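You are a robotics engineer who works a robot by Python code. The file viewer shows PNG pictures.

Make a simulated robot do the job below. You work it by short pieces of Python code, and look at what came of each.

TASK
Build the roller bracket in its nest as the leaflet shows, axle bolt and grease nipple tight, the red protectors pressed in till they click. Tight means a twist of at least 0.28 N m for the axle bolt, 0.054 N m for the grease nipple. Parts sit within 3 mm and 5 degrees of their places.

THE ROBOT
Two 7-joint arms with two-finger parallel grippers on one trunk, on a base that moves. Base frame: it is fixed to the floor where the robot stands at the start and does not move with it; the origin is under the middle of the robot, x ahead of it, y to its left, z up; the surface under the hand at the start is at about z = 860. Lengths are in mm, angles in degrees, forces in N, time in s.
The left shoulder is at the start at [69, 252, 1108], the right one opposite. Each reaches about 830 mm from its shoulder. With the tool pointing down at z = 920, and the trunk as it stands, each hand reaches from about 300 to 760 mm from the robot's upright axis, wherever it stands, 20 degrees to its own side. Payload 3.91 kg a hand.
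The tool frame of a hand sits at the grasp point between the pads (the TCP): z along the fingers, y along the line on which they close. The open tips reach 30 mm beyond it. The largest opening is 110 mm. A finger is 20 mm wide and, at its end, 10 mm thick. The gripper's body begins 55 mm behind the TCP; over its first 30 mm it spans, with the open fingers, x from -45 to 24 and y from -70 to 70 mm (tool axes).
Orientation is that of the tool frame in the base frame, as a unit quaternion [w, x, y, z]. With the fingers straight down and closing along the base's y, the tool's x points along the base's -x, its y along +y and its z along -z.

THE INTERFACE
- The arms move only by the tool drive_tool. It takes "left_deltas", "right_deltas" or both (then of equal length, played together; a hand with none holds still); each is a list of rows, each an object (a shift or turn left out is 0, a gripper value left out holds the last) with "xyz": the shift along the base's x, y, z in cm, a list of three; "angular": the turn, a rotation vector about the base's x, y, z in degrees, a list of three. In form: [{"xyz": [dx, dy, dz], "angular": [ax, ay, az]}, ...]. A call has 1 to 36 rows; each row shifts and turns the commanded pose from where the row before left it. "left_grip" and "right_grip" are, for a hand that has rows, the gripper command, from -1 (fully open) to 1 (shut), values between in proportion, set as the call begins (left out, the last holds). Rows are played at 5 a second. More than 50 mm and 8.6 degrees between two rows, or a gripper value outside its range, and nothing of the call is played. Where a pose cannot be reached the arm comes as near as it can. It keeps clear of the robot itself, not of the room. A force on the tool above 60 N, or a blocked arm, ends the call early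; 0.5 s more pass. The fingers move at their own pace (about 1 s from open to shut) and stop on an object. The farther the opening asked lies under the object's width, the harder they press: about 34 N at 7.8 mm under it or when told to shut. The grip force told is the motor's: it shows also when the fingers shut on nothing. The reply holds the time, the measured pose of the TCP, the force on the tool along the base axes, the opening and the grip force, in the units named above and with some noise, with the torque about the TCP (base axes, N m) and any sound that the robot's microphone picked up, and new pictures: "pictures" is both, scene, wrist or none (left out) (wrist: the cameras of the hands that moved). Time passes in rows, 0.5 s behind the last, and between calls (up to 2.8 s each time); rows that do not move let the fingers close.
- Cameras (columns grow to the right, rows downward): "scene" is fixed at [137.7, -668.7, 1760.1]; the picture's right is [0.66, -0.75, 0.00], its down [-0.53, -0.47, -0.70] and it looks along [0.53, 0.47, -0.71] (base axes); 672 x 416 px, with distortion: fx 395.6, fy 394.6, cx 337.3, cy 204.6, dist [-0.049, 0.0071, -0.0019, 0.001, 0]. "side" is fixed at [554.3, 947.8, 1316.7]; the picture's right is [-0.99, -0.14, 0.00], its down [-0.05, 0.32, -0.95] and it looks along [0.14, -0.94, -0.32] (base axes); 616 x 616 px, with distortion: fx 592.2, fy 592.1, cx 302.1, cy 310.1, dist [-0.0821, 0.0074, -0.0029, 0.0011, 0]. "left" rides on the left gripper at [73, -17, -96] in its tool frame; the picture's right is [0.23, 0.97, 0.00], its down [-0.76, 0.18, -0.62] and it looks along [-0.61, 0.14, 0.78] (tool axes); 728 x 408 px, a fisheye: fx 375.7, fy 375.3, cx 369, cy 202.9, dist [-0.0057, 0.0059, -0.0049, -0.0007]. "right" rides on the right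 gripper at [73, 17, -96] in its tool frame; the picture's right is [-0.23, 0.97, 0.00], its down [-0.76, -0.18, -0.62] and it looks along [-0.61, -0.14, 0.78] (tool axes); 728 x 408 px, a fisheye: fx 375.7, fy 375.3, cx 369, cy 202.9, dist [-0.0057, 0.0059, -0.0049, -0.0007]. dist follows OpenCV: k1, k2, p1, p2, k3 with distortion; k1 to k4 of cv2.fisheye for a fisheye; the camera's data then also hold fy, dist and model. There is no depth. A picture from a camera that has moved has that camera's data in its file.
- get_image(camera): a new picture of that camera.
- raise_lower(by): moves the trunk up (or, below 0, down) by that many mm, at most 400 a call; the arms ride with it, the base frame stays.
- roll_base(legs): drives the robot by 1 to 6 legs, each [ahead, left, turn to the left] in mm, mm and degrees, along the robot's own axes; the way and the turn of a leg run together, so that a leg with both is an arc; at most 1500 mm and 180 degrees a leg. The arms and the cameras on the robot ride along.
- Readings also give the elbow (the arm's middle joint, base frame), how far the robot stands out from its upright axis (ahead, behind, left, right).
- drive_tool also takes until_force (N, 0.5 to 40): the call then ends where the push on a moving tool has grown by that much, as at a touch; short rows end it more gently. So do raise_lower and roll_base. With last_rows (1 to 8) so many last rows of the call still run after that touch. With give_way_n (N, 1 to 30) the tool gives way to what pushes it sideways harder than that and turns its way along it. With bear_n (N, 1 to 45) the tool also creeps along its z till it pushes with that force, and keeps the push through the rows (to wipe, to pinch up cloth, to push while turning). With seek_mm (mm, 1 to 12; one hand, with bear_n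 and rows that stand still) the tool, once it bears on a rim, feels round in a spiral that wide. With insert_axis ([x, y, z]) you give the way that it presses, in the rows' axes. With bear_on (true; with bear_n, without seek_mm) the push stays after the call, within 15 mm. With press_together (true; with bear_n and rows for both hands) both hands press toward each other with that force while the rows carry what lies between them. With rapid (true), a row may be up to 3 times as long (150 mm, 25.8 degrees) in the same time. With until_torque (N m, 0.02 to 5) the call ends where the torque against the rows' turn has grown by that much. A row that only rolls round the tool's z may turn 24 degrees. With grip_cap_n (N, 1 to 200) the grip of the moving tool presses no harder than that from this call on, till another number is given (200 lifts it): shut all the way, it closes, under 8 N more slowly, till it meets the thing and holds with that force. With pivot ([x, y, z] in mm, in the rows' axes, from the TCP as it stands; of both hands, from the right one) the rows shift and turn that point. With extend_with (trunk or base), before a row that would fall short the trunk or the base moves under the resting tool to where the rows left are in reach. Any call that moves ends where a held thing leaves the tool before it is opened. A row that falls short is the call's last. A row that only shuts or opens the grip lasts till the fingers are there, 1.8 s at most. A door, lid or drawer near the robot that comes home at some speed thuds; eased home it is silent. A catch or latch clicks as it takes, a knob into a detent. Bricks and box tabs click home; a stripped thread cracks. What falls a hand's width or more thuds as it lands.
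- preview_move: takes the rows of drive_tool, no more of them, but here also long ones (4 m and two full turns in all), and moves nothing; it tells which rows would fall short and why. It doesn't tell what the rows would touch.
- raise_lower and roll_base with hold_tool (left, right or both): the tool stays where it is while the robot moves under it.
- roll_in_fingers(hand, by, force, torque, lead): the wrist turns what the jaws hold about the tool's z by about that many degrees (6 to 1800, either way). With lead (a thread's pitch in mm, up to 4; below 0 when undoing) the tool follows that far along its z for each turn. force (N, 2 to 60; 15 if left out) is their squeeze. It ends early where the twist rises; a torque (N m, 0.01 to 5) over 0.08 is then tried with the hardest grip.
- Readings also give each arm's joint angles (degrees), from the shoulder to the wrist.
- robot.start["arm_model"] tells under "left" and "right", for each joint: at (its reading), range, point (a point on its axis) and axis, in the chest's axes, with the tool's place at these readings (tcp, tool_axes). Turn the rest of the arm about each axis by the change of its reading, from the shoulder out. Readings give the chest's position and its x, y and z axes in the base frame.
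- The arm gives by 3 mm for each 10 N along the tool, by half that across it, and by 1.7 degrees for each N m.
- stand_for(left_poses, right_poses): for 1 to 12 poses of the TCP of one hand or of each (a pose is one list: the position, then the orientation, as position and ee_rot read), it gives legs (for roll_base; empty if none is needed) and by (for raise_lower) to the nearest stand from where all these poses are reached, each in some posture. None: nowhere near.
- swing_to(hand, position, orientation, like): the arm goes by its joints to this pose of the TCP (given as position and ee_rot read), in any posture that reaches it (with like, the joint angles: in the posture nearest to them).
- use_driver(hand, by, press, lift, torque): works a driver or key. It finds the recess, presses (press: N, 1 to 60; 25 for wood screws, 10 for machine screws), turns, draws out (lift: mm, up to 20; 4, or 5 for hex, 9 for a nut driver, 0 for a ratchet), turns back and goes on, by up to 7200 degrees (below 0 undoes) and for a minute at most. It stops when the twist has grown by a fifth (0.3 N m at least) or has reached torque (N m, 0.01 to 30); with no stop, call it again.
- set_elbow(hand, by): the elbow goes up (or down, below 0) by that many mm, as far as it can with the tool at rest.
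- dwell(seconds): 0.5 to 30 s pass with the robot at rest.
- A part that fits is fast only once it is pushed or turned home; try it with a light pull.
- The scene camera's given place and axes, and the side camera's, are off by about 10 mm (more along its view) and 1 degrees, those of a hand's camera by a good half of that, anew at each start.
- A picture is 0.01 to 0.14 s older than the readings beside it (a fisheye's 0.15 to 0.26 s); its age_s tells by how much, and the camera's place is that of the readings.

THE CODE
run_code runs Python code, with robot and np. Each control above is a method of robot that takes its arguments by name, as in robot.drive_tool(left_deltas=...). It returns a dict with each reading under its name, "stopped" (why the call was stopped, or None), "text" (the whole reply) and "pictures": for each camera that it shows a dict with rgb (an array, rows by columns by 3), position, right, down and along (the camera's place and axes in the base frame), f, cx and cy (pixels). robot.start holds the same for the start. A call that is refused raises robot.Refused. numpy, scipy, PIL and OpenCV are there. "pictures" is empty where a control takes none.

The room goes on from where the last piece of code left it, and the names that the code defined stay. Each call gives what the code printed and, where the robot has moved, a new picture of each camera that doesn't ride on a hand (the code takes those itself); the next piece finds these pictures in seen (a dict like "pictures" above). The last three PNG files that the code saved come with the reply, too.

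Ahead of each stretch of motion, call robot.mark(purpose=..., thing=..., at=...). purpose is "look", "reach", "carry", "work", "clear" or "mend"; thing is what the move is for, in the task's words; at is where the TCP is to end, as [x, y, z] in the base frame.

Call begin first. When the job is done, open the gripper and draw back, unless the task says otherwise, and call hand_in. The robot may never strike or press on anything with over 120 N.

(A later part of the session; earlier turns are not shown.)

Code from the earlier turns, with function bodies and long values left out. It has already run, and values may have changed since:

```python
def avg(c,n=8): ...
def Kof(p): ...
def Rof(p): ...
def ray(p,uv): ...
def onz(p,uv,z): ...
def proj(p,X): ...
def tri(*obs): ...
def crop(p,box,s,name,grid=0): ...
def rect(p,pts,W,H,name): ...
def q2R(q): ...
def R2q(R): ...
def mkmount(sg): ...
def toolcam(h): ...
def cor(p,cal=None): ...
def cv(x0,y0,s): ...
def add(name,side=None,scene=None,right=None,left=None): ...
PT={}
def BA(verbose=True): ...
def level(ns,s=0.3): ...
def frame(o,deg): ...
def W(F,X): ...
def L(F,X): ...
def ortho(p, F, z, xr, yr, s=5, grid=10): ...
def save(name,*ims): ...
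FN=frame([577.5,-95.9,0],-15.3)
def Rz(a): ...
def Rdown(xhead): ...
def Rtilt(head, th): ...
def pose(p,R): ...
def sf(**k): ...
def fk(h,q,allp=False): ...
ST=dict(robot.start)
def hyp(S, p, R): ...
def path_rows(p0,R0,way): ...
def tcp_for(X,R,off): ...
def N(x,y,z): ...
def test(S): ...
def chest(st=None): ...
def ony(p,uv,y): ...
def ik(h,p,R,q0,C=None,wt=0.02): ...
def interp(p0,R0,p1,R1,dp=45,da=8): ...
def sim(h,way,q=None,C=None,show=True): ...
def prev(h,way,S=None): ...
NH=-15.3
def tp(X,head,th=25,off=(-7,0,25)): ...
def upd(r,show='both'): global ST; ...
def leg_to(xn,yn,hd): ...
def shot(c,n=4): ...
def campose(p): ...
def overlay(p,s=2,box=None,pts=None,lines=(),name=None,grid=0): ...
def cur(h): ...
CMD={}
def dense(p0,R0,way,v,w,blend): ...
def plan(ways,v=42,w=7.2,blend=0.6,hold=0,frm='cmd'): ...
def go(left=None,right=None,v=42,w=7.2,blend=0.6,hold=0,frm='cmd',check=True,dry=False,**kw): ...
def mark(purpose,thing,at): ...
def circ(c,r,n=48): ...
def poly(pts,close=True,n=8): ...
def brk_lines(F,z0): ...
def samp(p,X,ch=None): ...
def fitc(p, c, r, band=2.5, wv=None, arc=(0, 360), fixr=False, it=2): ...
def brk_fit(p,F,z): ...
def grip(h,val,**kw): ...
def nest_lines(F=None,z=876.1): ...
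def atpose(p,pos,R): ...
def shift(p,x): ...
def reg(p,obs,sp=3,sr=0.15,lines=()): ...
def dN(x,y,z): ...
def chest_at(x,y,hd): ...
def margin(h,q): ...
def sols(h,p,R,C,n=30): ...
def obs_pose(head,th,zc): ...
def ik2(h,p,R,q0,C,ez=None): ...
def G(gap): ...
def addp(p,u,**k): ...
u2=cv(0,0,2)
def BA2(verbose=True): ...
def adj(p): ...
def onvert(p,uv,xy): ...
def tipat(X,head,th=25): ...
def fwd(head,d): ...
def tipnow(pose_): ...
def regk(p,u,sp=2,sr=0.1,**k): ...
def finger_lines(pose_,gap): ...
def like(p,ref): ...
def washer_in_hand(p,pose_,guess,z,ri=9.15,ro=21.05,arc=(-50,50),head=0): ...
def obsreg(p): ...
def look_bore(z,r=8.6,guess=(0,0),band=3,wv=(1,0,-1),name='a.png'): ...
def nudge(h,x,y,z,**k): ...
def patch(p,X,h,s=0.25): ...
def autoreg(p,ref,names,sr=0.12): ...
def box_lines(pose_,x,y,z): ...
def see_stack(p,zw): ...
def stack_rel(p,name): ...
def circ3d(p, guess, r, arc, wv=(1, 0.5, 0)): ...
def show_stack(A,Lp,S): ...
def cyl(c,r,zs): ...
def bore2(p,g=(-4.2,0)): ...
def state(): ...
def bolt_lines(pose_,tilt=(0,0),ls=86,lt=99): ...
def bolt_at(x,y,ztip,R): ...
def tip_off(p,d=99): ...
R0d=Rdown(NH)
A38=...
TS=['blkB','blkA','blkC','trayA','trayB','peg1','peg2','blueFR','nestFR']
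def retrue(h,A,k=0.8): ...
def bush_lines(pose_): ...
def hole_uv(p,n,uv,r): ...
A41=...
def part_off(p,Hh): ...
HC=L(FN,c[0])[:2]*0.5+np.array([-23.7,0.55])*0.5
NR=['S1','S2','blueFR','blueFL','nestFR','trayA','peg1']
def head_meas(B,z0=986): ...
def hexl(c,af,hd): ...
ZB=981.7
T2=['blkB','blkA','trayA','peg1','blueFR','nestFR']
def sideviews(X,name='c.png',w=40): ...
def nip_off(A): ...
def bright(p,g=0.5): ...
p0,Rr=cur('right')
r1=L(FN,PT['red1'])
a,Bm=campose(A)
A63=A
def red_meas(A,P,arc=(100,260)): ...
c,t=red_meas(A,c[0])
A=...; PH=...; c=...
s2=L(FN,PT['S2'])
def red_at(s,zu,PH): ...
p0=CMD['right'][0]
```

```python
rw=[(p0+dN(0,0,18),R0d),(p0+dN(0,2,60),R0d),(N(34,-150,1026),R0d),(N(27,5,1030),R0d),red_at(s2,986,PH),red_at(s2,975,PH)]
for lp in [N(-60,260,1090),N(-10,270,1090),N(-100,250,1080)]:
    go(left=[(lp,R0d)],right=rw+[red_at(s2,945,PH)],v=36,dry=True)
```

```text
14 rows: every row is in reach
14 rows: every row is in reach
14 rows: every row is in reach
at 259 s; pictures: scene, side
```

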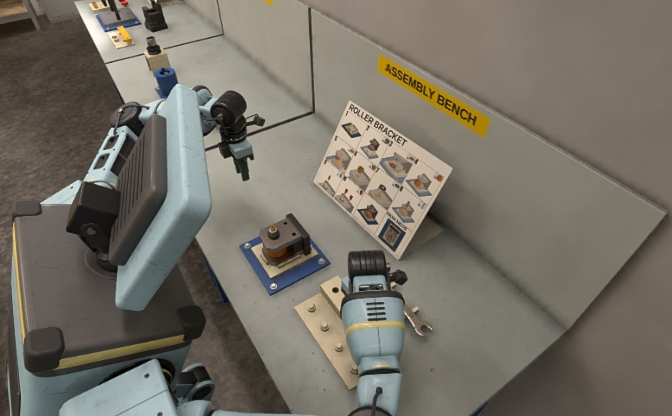

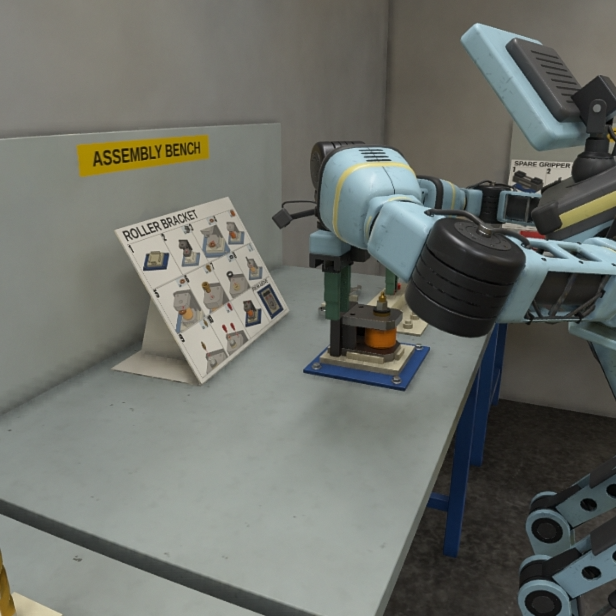

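```python
mark('carry','red protector',red_at(s2,957.8,PH)[0])
go(left=[(N(-10,270,1090),R0d)],right=rw,v=36,hold=5)
A=shot('right',8); overlay(A,2,pts=list(PT),name='a.png')
A=autoreg(A,A41,NR); A64=A; a,Bm=campose(A)
print(L(FN,a+Bm@(PH+[0,0,10.3]))-s2)
overlay(A,2,pts=list(PT),lines=[circ(a+Bm@PH,7.98)],name='a.png')
overlay(bright(A,.7),8,box=(310,80,450,210),lines=[circ(a+Bm@PH,7.98),circ(PT['S2'],5.2)],name='b.png'); sideviews(PT['S2']+[0,0,10]);
```

```text
Traceback (most recent call last):
  File "code110", line 2, in <module>
    go(left=[(N(-10,270,1090),R0d)],right=rw,v=36,hold=5)
    ~~^^^^^^^^^^^^^^^^^^^^^^^^^^^^^^^^^^^^^^^^^^^^^^^^^^^
  File "code15", line 35, in go
    if 'every row is in reach' not in t: raise RuntimeError(t)
                                         ^^^^^^^^^^^^^^^^^^^^^
RuntimeError: right hand would fall short: row 13 (row 13: the arm would meet the robot's body; short by 5.0 mm and 0.0 degrees; the last pose is in reach with the trunk moved by 50.0 mm; with extend_with the robot looks for a place from which the rows are in reach)
at 259 s; pictures: scene, side
```

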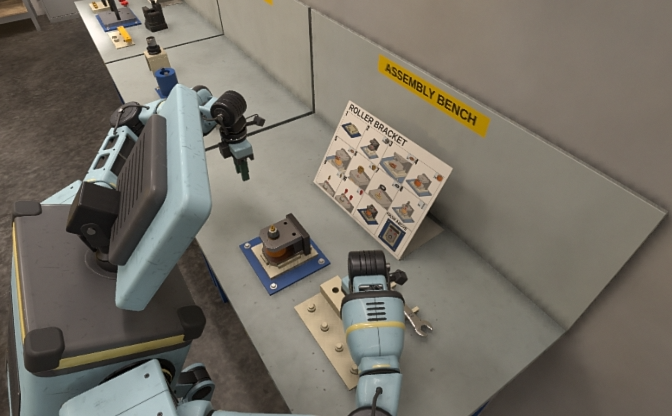

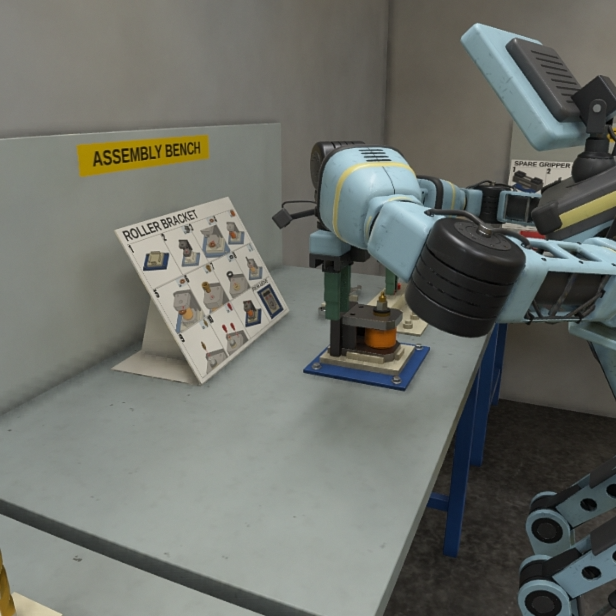

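```python
def pv(way,left=None,v=36):
    ways={'right':way}
    if left: ways['left']=left
    t=robot.preview_move(**plan(ways,v,7.2,0.6,0))['text']; return t[:140]
for (x,y,z) in [(26,25,1008),(26,25,1000),(26,25,990),(26,20,1008),(26,35,1008),(26,60,1008),(26,35,980),(126,35,1008),(126,60,1008),(-60,35,1008)]:
    w=rw[:3]+[(N(x,y-20,1030),R0d),(N(x,y,z+11),R0d),(N(x,y,z),R0d)]
    print((x,y,z),pv(w),'|',pv(w,[(N(-10,300,1090),R0d)]))
```

```text
(26, 25, 1008) right hand would fall short: row 13 (row 13: the arm would meet the robot's body; short by 5.0 mm and 0.0 degrees; the last pose is in reach | right hand would fall short: row 13 (row 13: the arm would meet the robot's body; short by 5.0 mm and 0.0 degrees; the last pose is in reach
(26, 25, 1000) every row is in reach | every row is in reach
(26, 25, 990) every row is in reach | every row is in reach
(26, 20, 1008) every row is in reach | every row is in reach
(26, 35, 1008) right hand would fall short: row 13, 14 (row 13: the arm would meet the robot's body; short by 19.0 mm and 0.0 degrees; no clear posture rea | right hand would fall short: row 13, 14 (row 13: the arm would meet the robot's body; short by 19.0 mm and 0.0 degrees; no clear posture rea
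(26, 60, 1008) right hand would fall short: row 13, 14 (row 13: the arm would meet the robot's body; short by 27.0 mm and 0.0 degrees; no clear posture rea | right hand would fall short: row 13, 14 (row 13: the arm would meet the robot's body; short by 27.0 mm and 0.0 degrees; no clear posture rea
(26, 35, 980) right hand would fall short: row 12, 13, 14 (row 12: the arm would meet the robot's body; short by 4.0 mm and 0.0 degrees; the last pose is  | right hand would fall short: row 12, 13, 14 (row 12: the arm would meet the robot's body; short by 4.0 mm and 0.0 degrees; the last pose is 
(126, 35, 1008) right hand would fall short: row 12, 13, 14 (row 12: the arm would meet the robot's body; short by 22.0 mm and 0.0 degrees; no clear posture | right hand would fall short: row 12, 13, 14 (row 12: the arm would meet the robot's body; short by 22.0 mm and 0.0 degrees; no clear posture
(126, 60, 1008) right hand would fall short: row 12, 13, 14 (row 12: the arm would meet the robot's body; short by 37.0 mm and 0.0 degrees; no clear posture | right hand would fall short: row 12, 13, 14 (row 12: the arm would meet the robot's body; short by 37.0 mm and 0.0 degrees; no clear posture
(-60, 35, 1008) every row is in reach | every row is in reach
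at 259 s; pictures: scene, side
```

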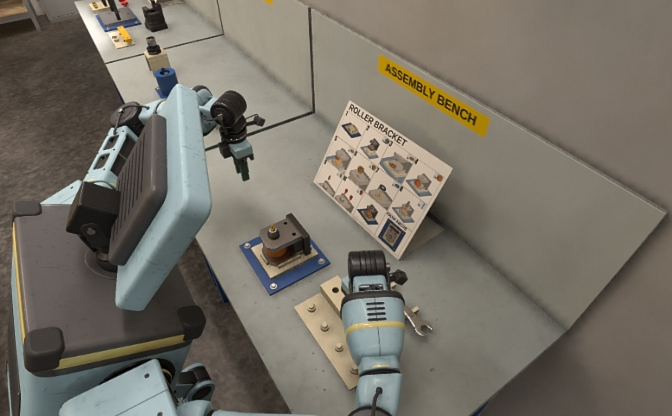

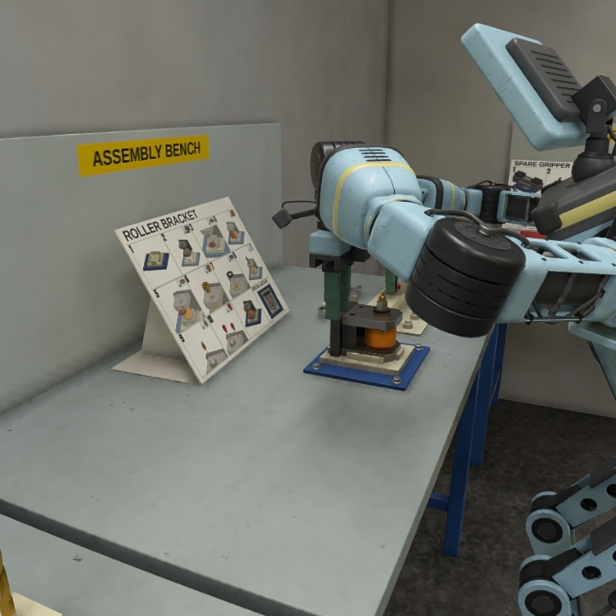

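```python
mark('carry','red protector',red_at(s2,957.8,PH)[0])
go(right=[(p0+dN(0,0,18),R0d),(p0+dN(0,2,60),R0d),(N(34,-150,1020),R0d),(N(26.4,-25.3,1024),R0d)],v=36)
r=upd(robot.roll_base(legs=[[0,50,0]])); CMD.clear(); print(r['robot x, y, heading'])
A=shot('right',8); overlay(A,2,pts=list(PT),name='a.png')
A=autoreg(A,A41,NR); A64=A; a,Bm=campose(A)
print(L(FN,a+Bm@(PH+[0,0,10.3]))-s2)
overlay(bright(A,.7),8,box=(310,70,450,210),lines=[circ(a+Bm@PH,7.98),circ(PT['S2'],5.2)],name='b.png'); sideviews(PT['S2']+[0,0,15]);
```

```text
t 262.2 stopped: None {"right joints allow a turn about the tool's z of": [280.0, -60.0]}
  right N [  26.    -23.78 1023.  ] F [0.0, -0.7, 0.3] M [0.02, -0.02, 0.01] gap 14.5 34.1 q [127, -5, -81, 69, 94, -101, -105]
   n 12 off [-0.4   1.52 -1.  ] [-0.11 -0.02  0.13]
t 263.6 stopped: None {}
  left N [ -10.84  252.59 1048.9 ] F [-0.5, 0.3, -0.3] M [-0.01, 0.01, 0.01] gap 30.6 0.0 q [134, 60, -86, 109, -77, 104, 51]
  right N [  25.77   25.92 1024.  ] F [-0.4, -0.1, -0.6] M [0.01, 0.01, 0.03] gap 14.5 34.5 q [127, -5, -81, 69, 94, -101, -105]
[97.6, -31.0, -15.5]
reg [ 0.11 -1.93 -3.63] [ 0.02 -0.01  0.02] res 0.9
reg [ 0.29 -1.82 -3.38] [ 0.01 -0.01  0.02] res 0.8
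  used ['blueFR', 'trayA']
[-0.86 -1.26 30.25]
at 264 s; pictures: scene, side, a.png, b.png, c.png
```

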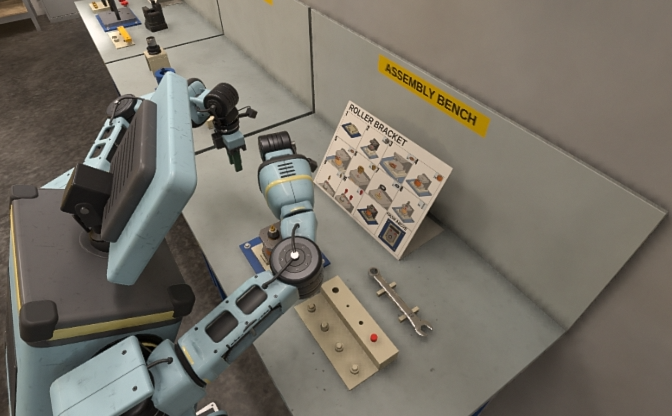

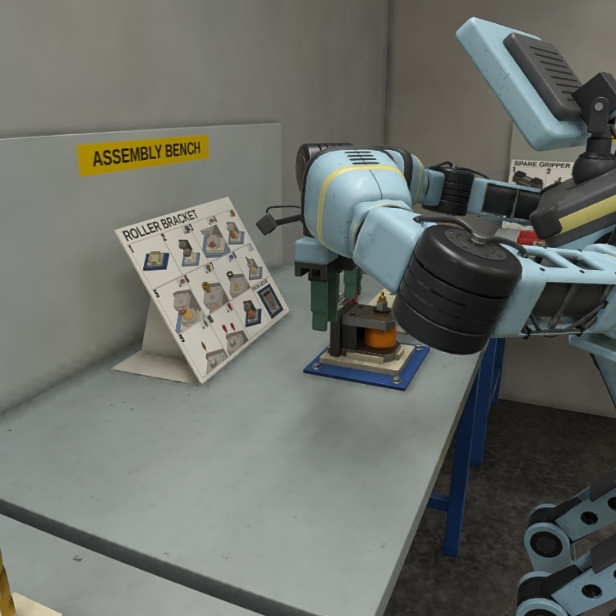

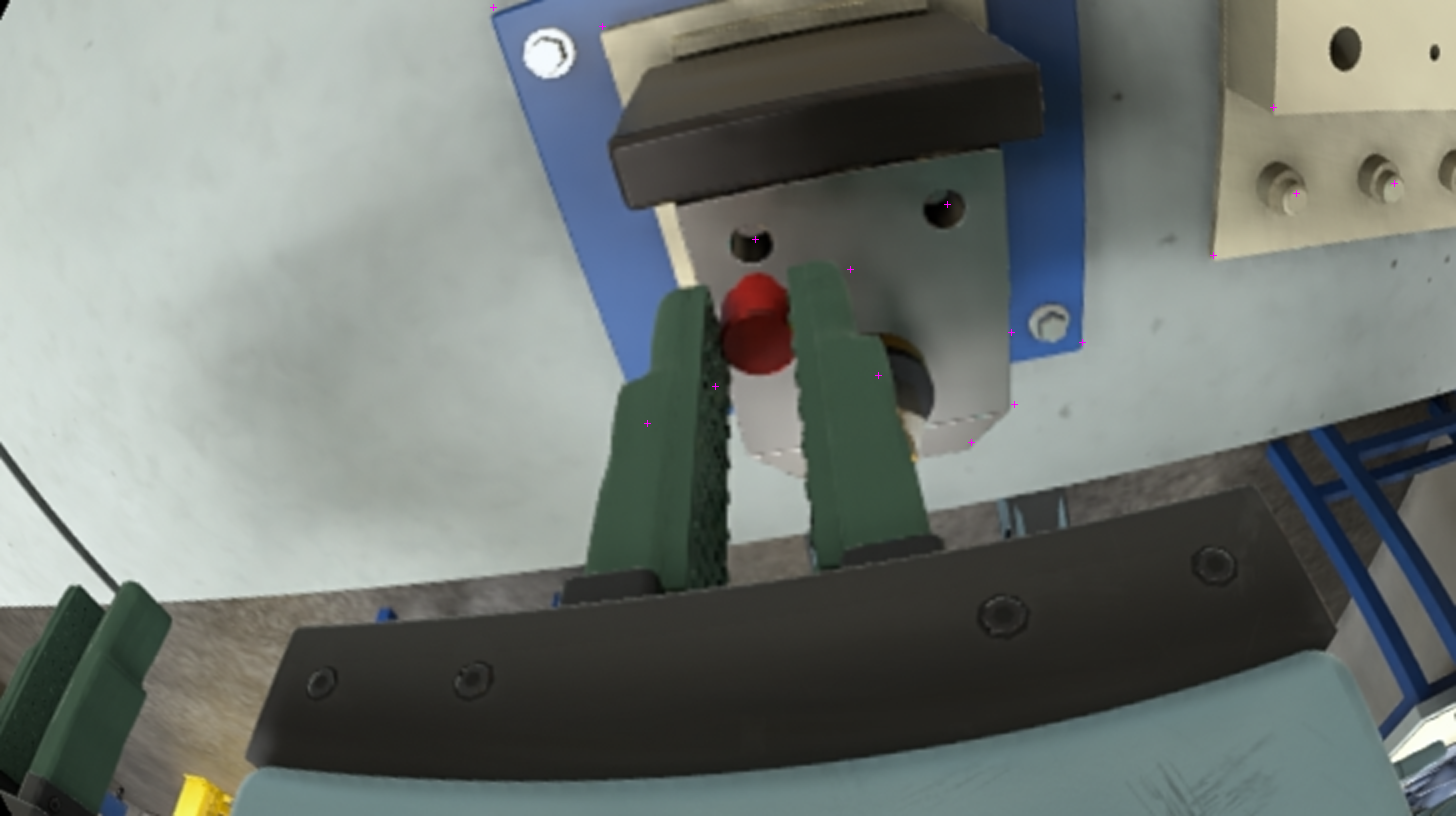

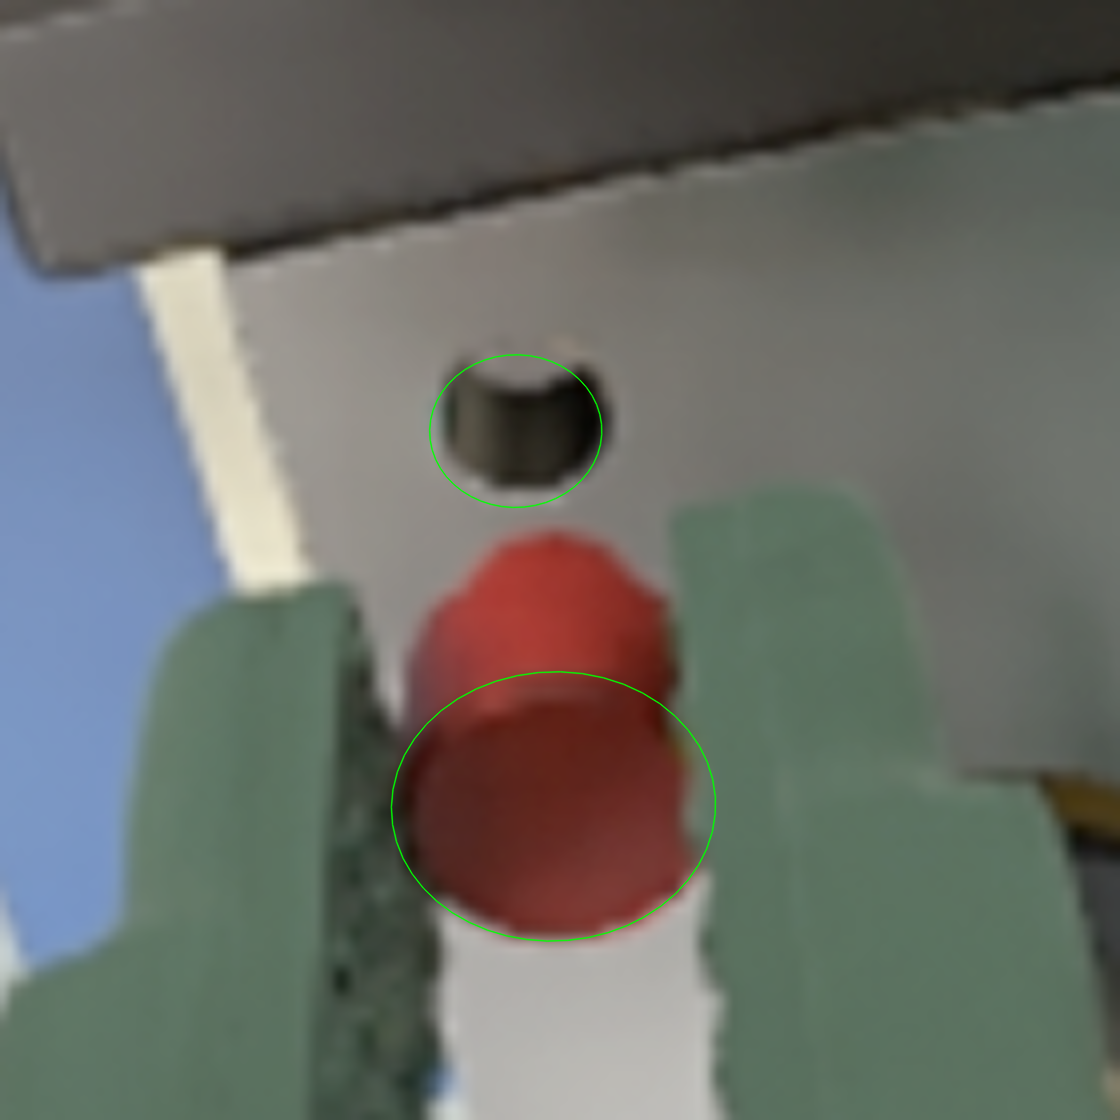

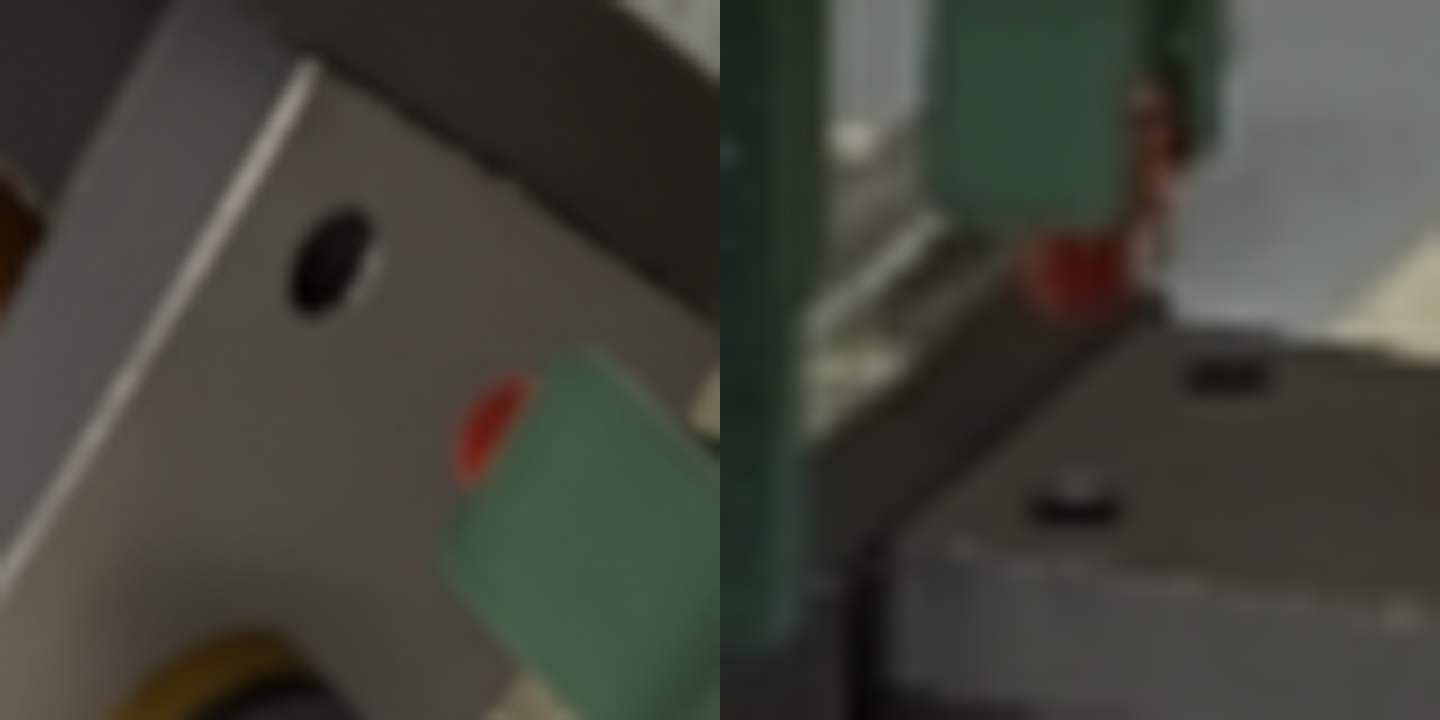

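```python
A0=shot('right',12)
def huv(p,n,uv):
    c=fitc(p,onz(cor(p),uv,PT[n][2]),5.2,1.5,wv=(1,1,1),arc=(55,305),fixr=True); print(n,c[1:]); return tuple((proj(cor(p),c[0])+.5)*2)
A=regk(A0,u2,sp=3,S1=huv(A0,'S1',u2(944,209)),S2=huv(A0,'S2',u2(752,243)),blueBL=(491,16),nestBL=(600,33),blueFR=(1082,348),trayA=(1213,260),blkA=(1275,113)); A64=A
def red_off(A,n,PH):
    a,Bm=campose(A); X=L(FN,a+Bm@(PH+[0,0,10.3]))-L(FN,PT[n]); print('  underside off',X); return X
red_off(A,'S2',PH)
for n in ('S1','S2'):
    c=fitc(A,PT[n],5.2,1.5,wv=(1,1,1),arc=(55,305)); print(n,L(FN,c[0])-L(FN,PT[n]),c[1:])
a,Bm=campose(A)
overlay(bright(A,.7),8,box=(310,70,450,210),lines=[circ(a+Bm@PH,7.98),circ(a+Bm@(PH+[0,0,10.3]),7.98),circ(a+Bm@(PH+[0,0,19]),5),circ(PT['S2'],5.2)],name='b.png');
```

```text
S1 (5.2, 0.06, 63)
S2 (5.2, 0.1, 63)
reg [ 0.44 -1.35 -1.  ] [-0.01 -0.21 -0.04] res 3.4
  underside off [-0.25 -0.64 32.39]
S1 [ 0.49 -0.16  0.  ] (5.24, 0.05, 63)
S2 [0.53 0.08 0.  ] (5.16, 0.1, 63)
at 264 s; pictures: b.png
```

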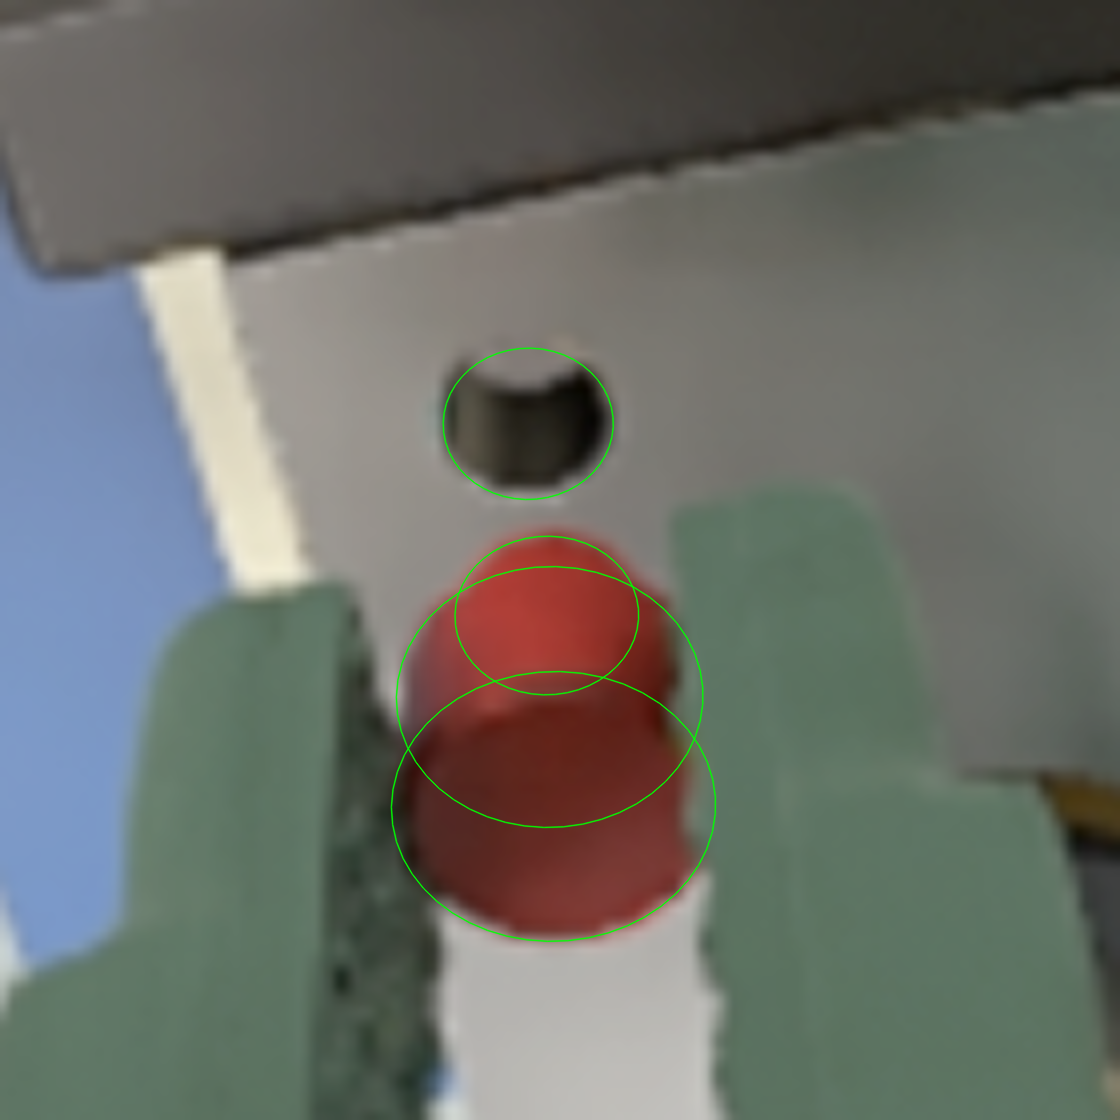

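```python
PT['S1']=PT['S1']+dN(0.49,-0.16,0); PT['S2']=PT['S2']+dN(0.53,0.08,0)
CMD['right']=(cur('right')[0],R0d)
NP=['S1','blueBL','nestBL','blueFR','trayA','blkA','cU2','peg1']
nudge('right',0.8,0.7,-18,v=7,hold=4)
A=autoreg(shot('right',8),A64,NP); red_off(A,'S2',PH); a,Bm=campose(A)
overlay(bright(A,.7),8,box=(310,70,450,210),lines=[circ(a+Bm@PH,7.98),circ(PT['S2'],5.2)],name='b.png'); sideviews(PT['S2']+[0,0,8]);
```

```text
t 265.1 stopped: None {'left_mean force': [-0.24, 0.13, 0.07], 'right_mean force': [-0.06, -0.18, -0.22], "right joints allow a turn about the tool's z of": [280.0, -60.0]}
  right N [  25.96   27.52 1004.7 ] F [0.0, 0.0, -0.1] M [0.02, 0.04, -0.03] gap 14.5 34.1 q [125, -5, -82, 70, 93, -100, -105]
   n 7 off [-0.62  0.91 -1.3 ] [-0.11 -0.02  0.13]
reg [-0.25  0.89 -0.33] [-0.05 -0.02  0.02] res 0.8
reg [-0.36  0.64 -0.26] [-0.05 -0.05 -0.01] res 1.3
  used ['S1', 'nestBL', 'blueFR', 'trayA', 'blkA', 'cU2', 'peg1']
  underside off [-0.46  2.04 13.87]
at 265 s; pictures: scene, side, b.png, c.png
```

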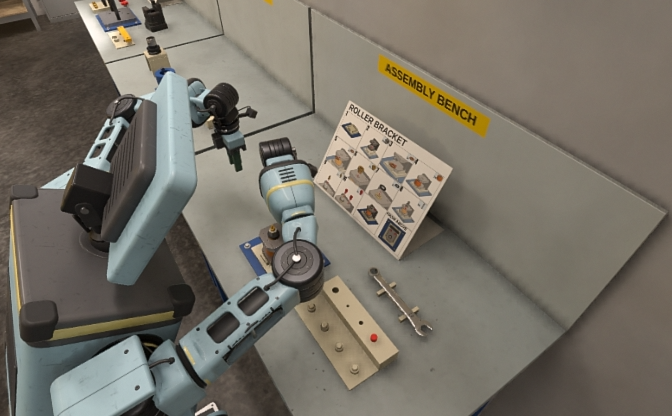

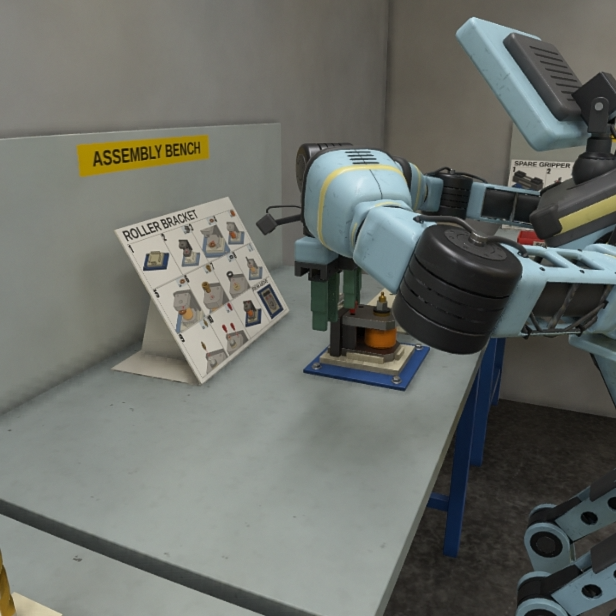

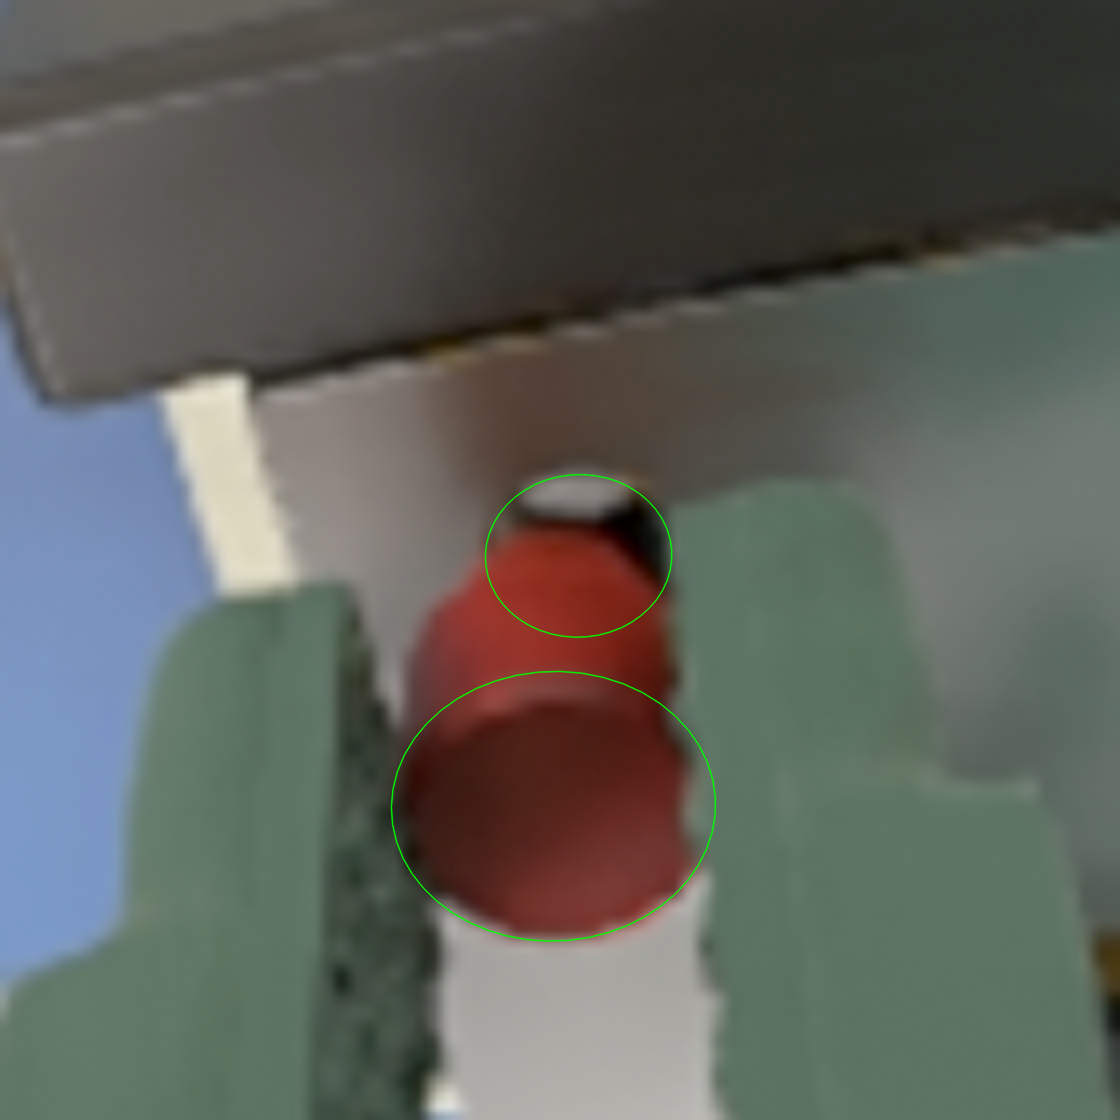

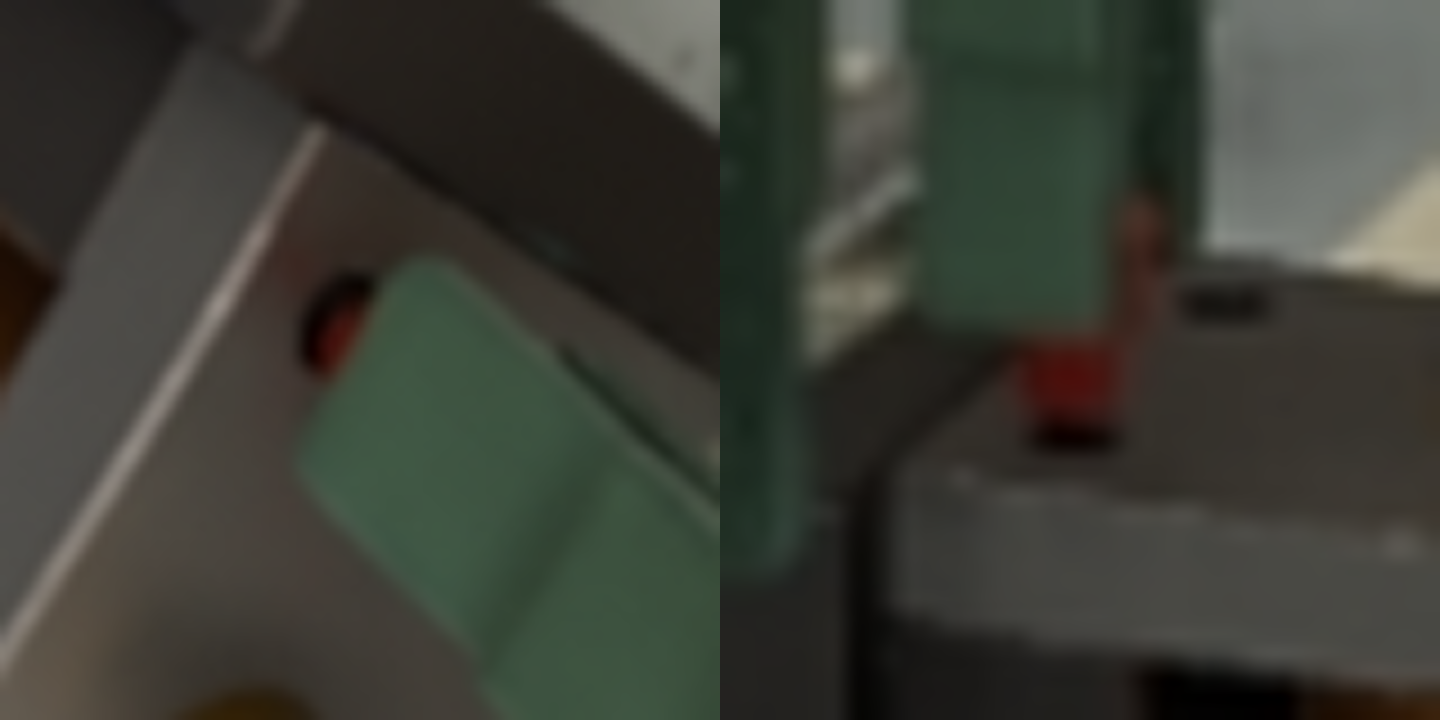

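```python
nudge('right',0.3,-1.6,-0.7,hold=4)
A=autoreg(shot('right',8),A64,NP); X=red_off(A,'S2',PH)
if np.hypot(X[0],X[1]-0.2)<0.8:
    nudge('right',0,0,-(X[2]+1),v=2.5,hold=1,until_force=7)
    A=autoreg(shot('right',8),A64,NP); X=red_off(A,'S2',PH)
a,Bm=campose(A)
overlay(bright(A,.7),8,box=(310,70,450,210),lines=[circ(a+Bm@PH,7.98),circ(PT['S2'],5.2)],name='b.png'); sideviews(PT['S2']+[0,0,8]);
```

```text
t 266.2 stopped: None {'left_mean force': [0.07, 0.02, -0.11], 'right_mean force': [-0.29, -0.23, -0.09], "right joints allow a turn about the tool's z of": [280.0, -60.0]}
  right N [  28.14   24.08 1004.1 ] F [1.2, -0.4, -0.5] M [-0.02, 0.02, 0.01] gap 14.5 33.5 q [125, -4, -82, 70, 93, -100, -105]
   n 5 off [ 1.27 -0.94 -1.2 ] [-0.11 -0.02  0.13]
reg [-0.08  0.1  -0.69] [-0.07 -0.08 -0.04] res 3.1
reg [-0.15  0.15 -0.54] [-0.05 -0.09 -0.03] res 2.8
  used ['S1', 'nestBL', 'blueFR', 'trayA', 'blkA', 'cU2', 'peg1']
  underside off [ 0.91  0.32 13.02]
at 266 s; pictures: scene, side, b.png, c.png
```

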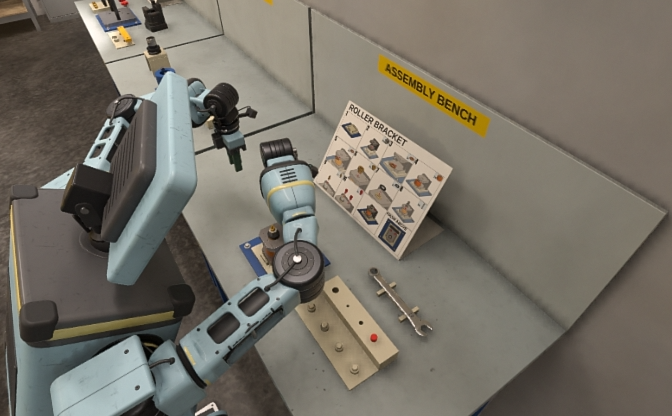

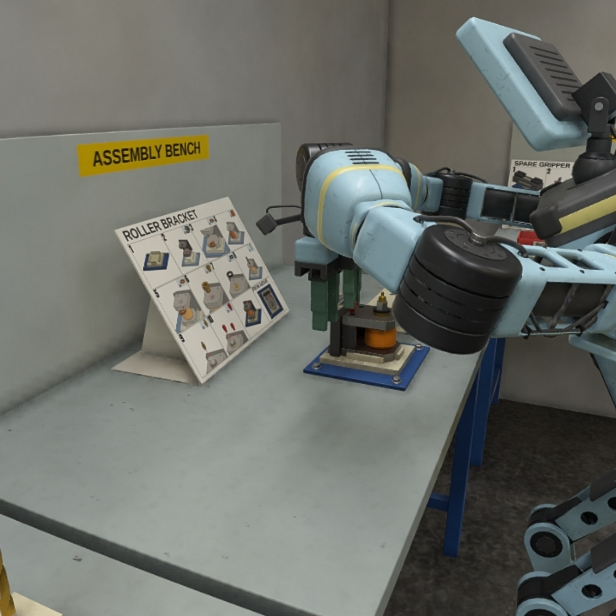

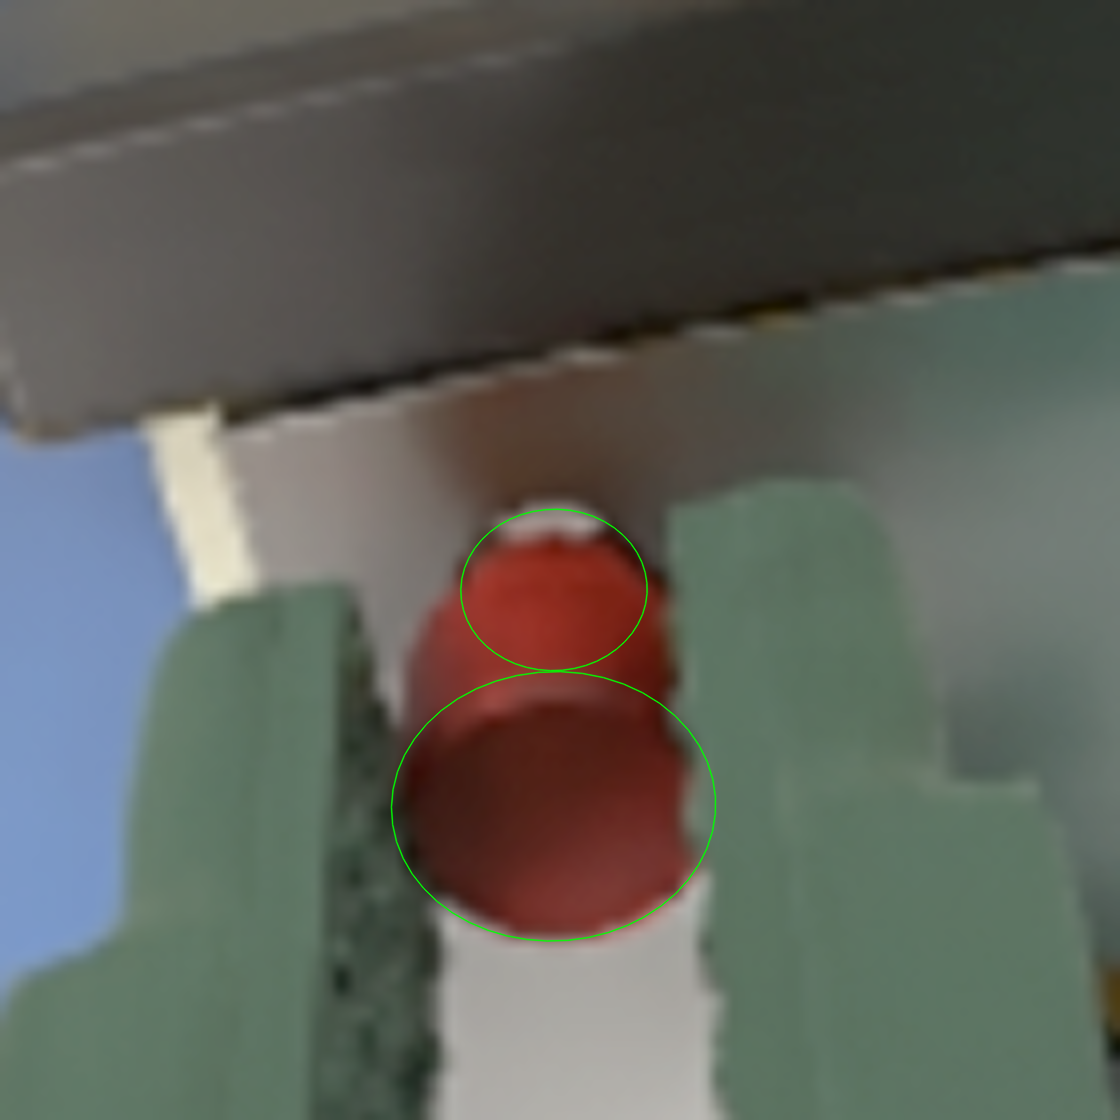

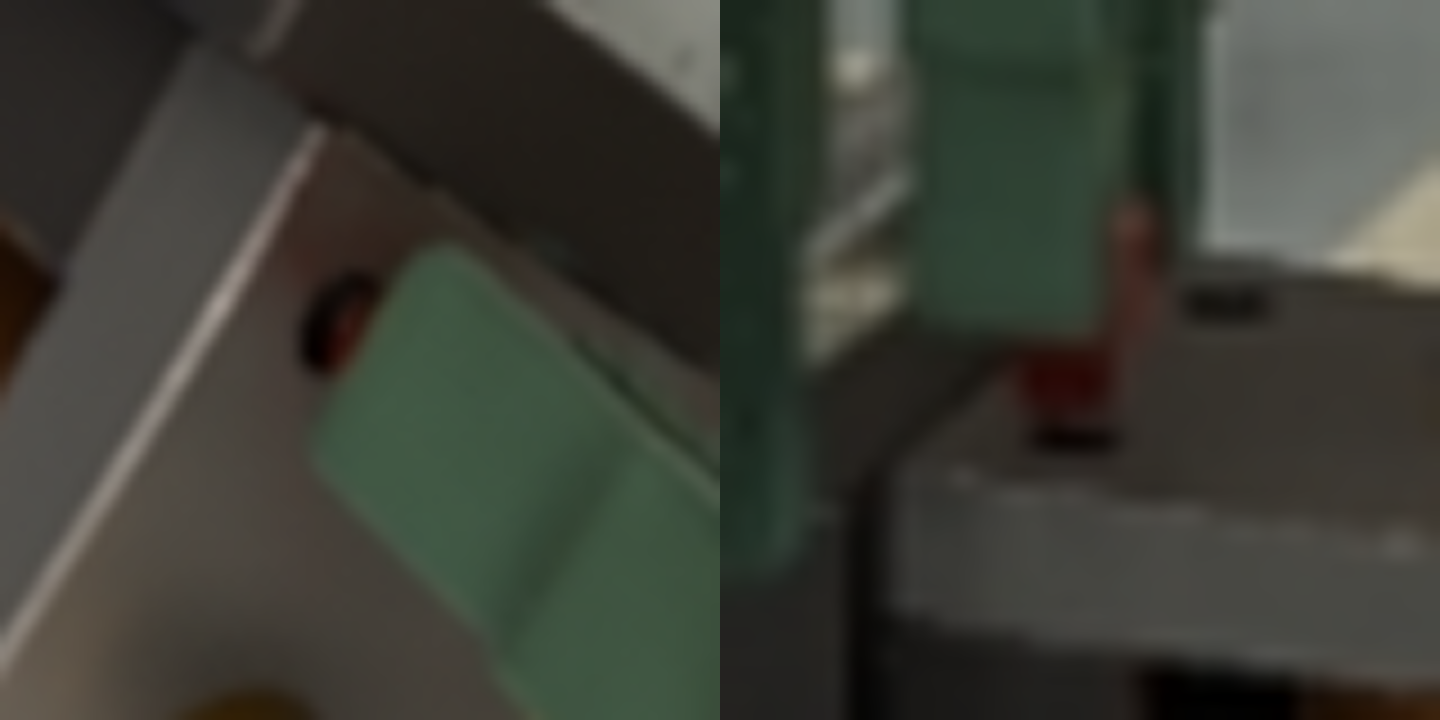

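```python
p=CMD['right'][0]
r=go(right=[(p+dN(-0.8,-0.1,-2),R0d),(p+dN(-0.8,-0.1,-14),R0d)],v=2.2,blend=0,hold=1,until_force=7)
A=autoreg(shot('right',8),A64,NP); X=red_off(A,'S2',PH)
a,Bm=campose(A)
overlay(bright(A,.7),8,box=(310,70,450,210),lines=[circ(a+Bm@PH,7.98),circ(PT['S2'],7.98)],name='b.png'); sideviews(PT['S2']+[0,0,8]);
```

```text
t 268.2 stopped: None {"right joints allow a turn about the tool's z of": [280.0, -60.0], 'heard': 'snap'}
  right N [ 25.5   25.02 992.7 ] F [3.0, 2.5, 0.7] M [0.11, -0.06, 0.01] gap 14.5 34.2 q [124, -4, -82, 72, 92, -98, -104]
   n 8 off [-0.57  0.1   1.4 ] [ 0.26 -0.2   0.24]
reg [0.14 0.64 0.06] [-0.18 -0.04  0.  ] res 2.1
reg [0.09 0.47 0.11] [-0.14 -0.06  0.  ] res 2.1
  used ['S1', 'nestBL', 'blueFR', 'trayA', 'blkA', 'cU2', 'peg1']
  underside off [-0.26 -0.23  1.37]
at 268 s; pictures: scene, side, b.png, c.png
```

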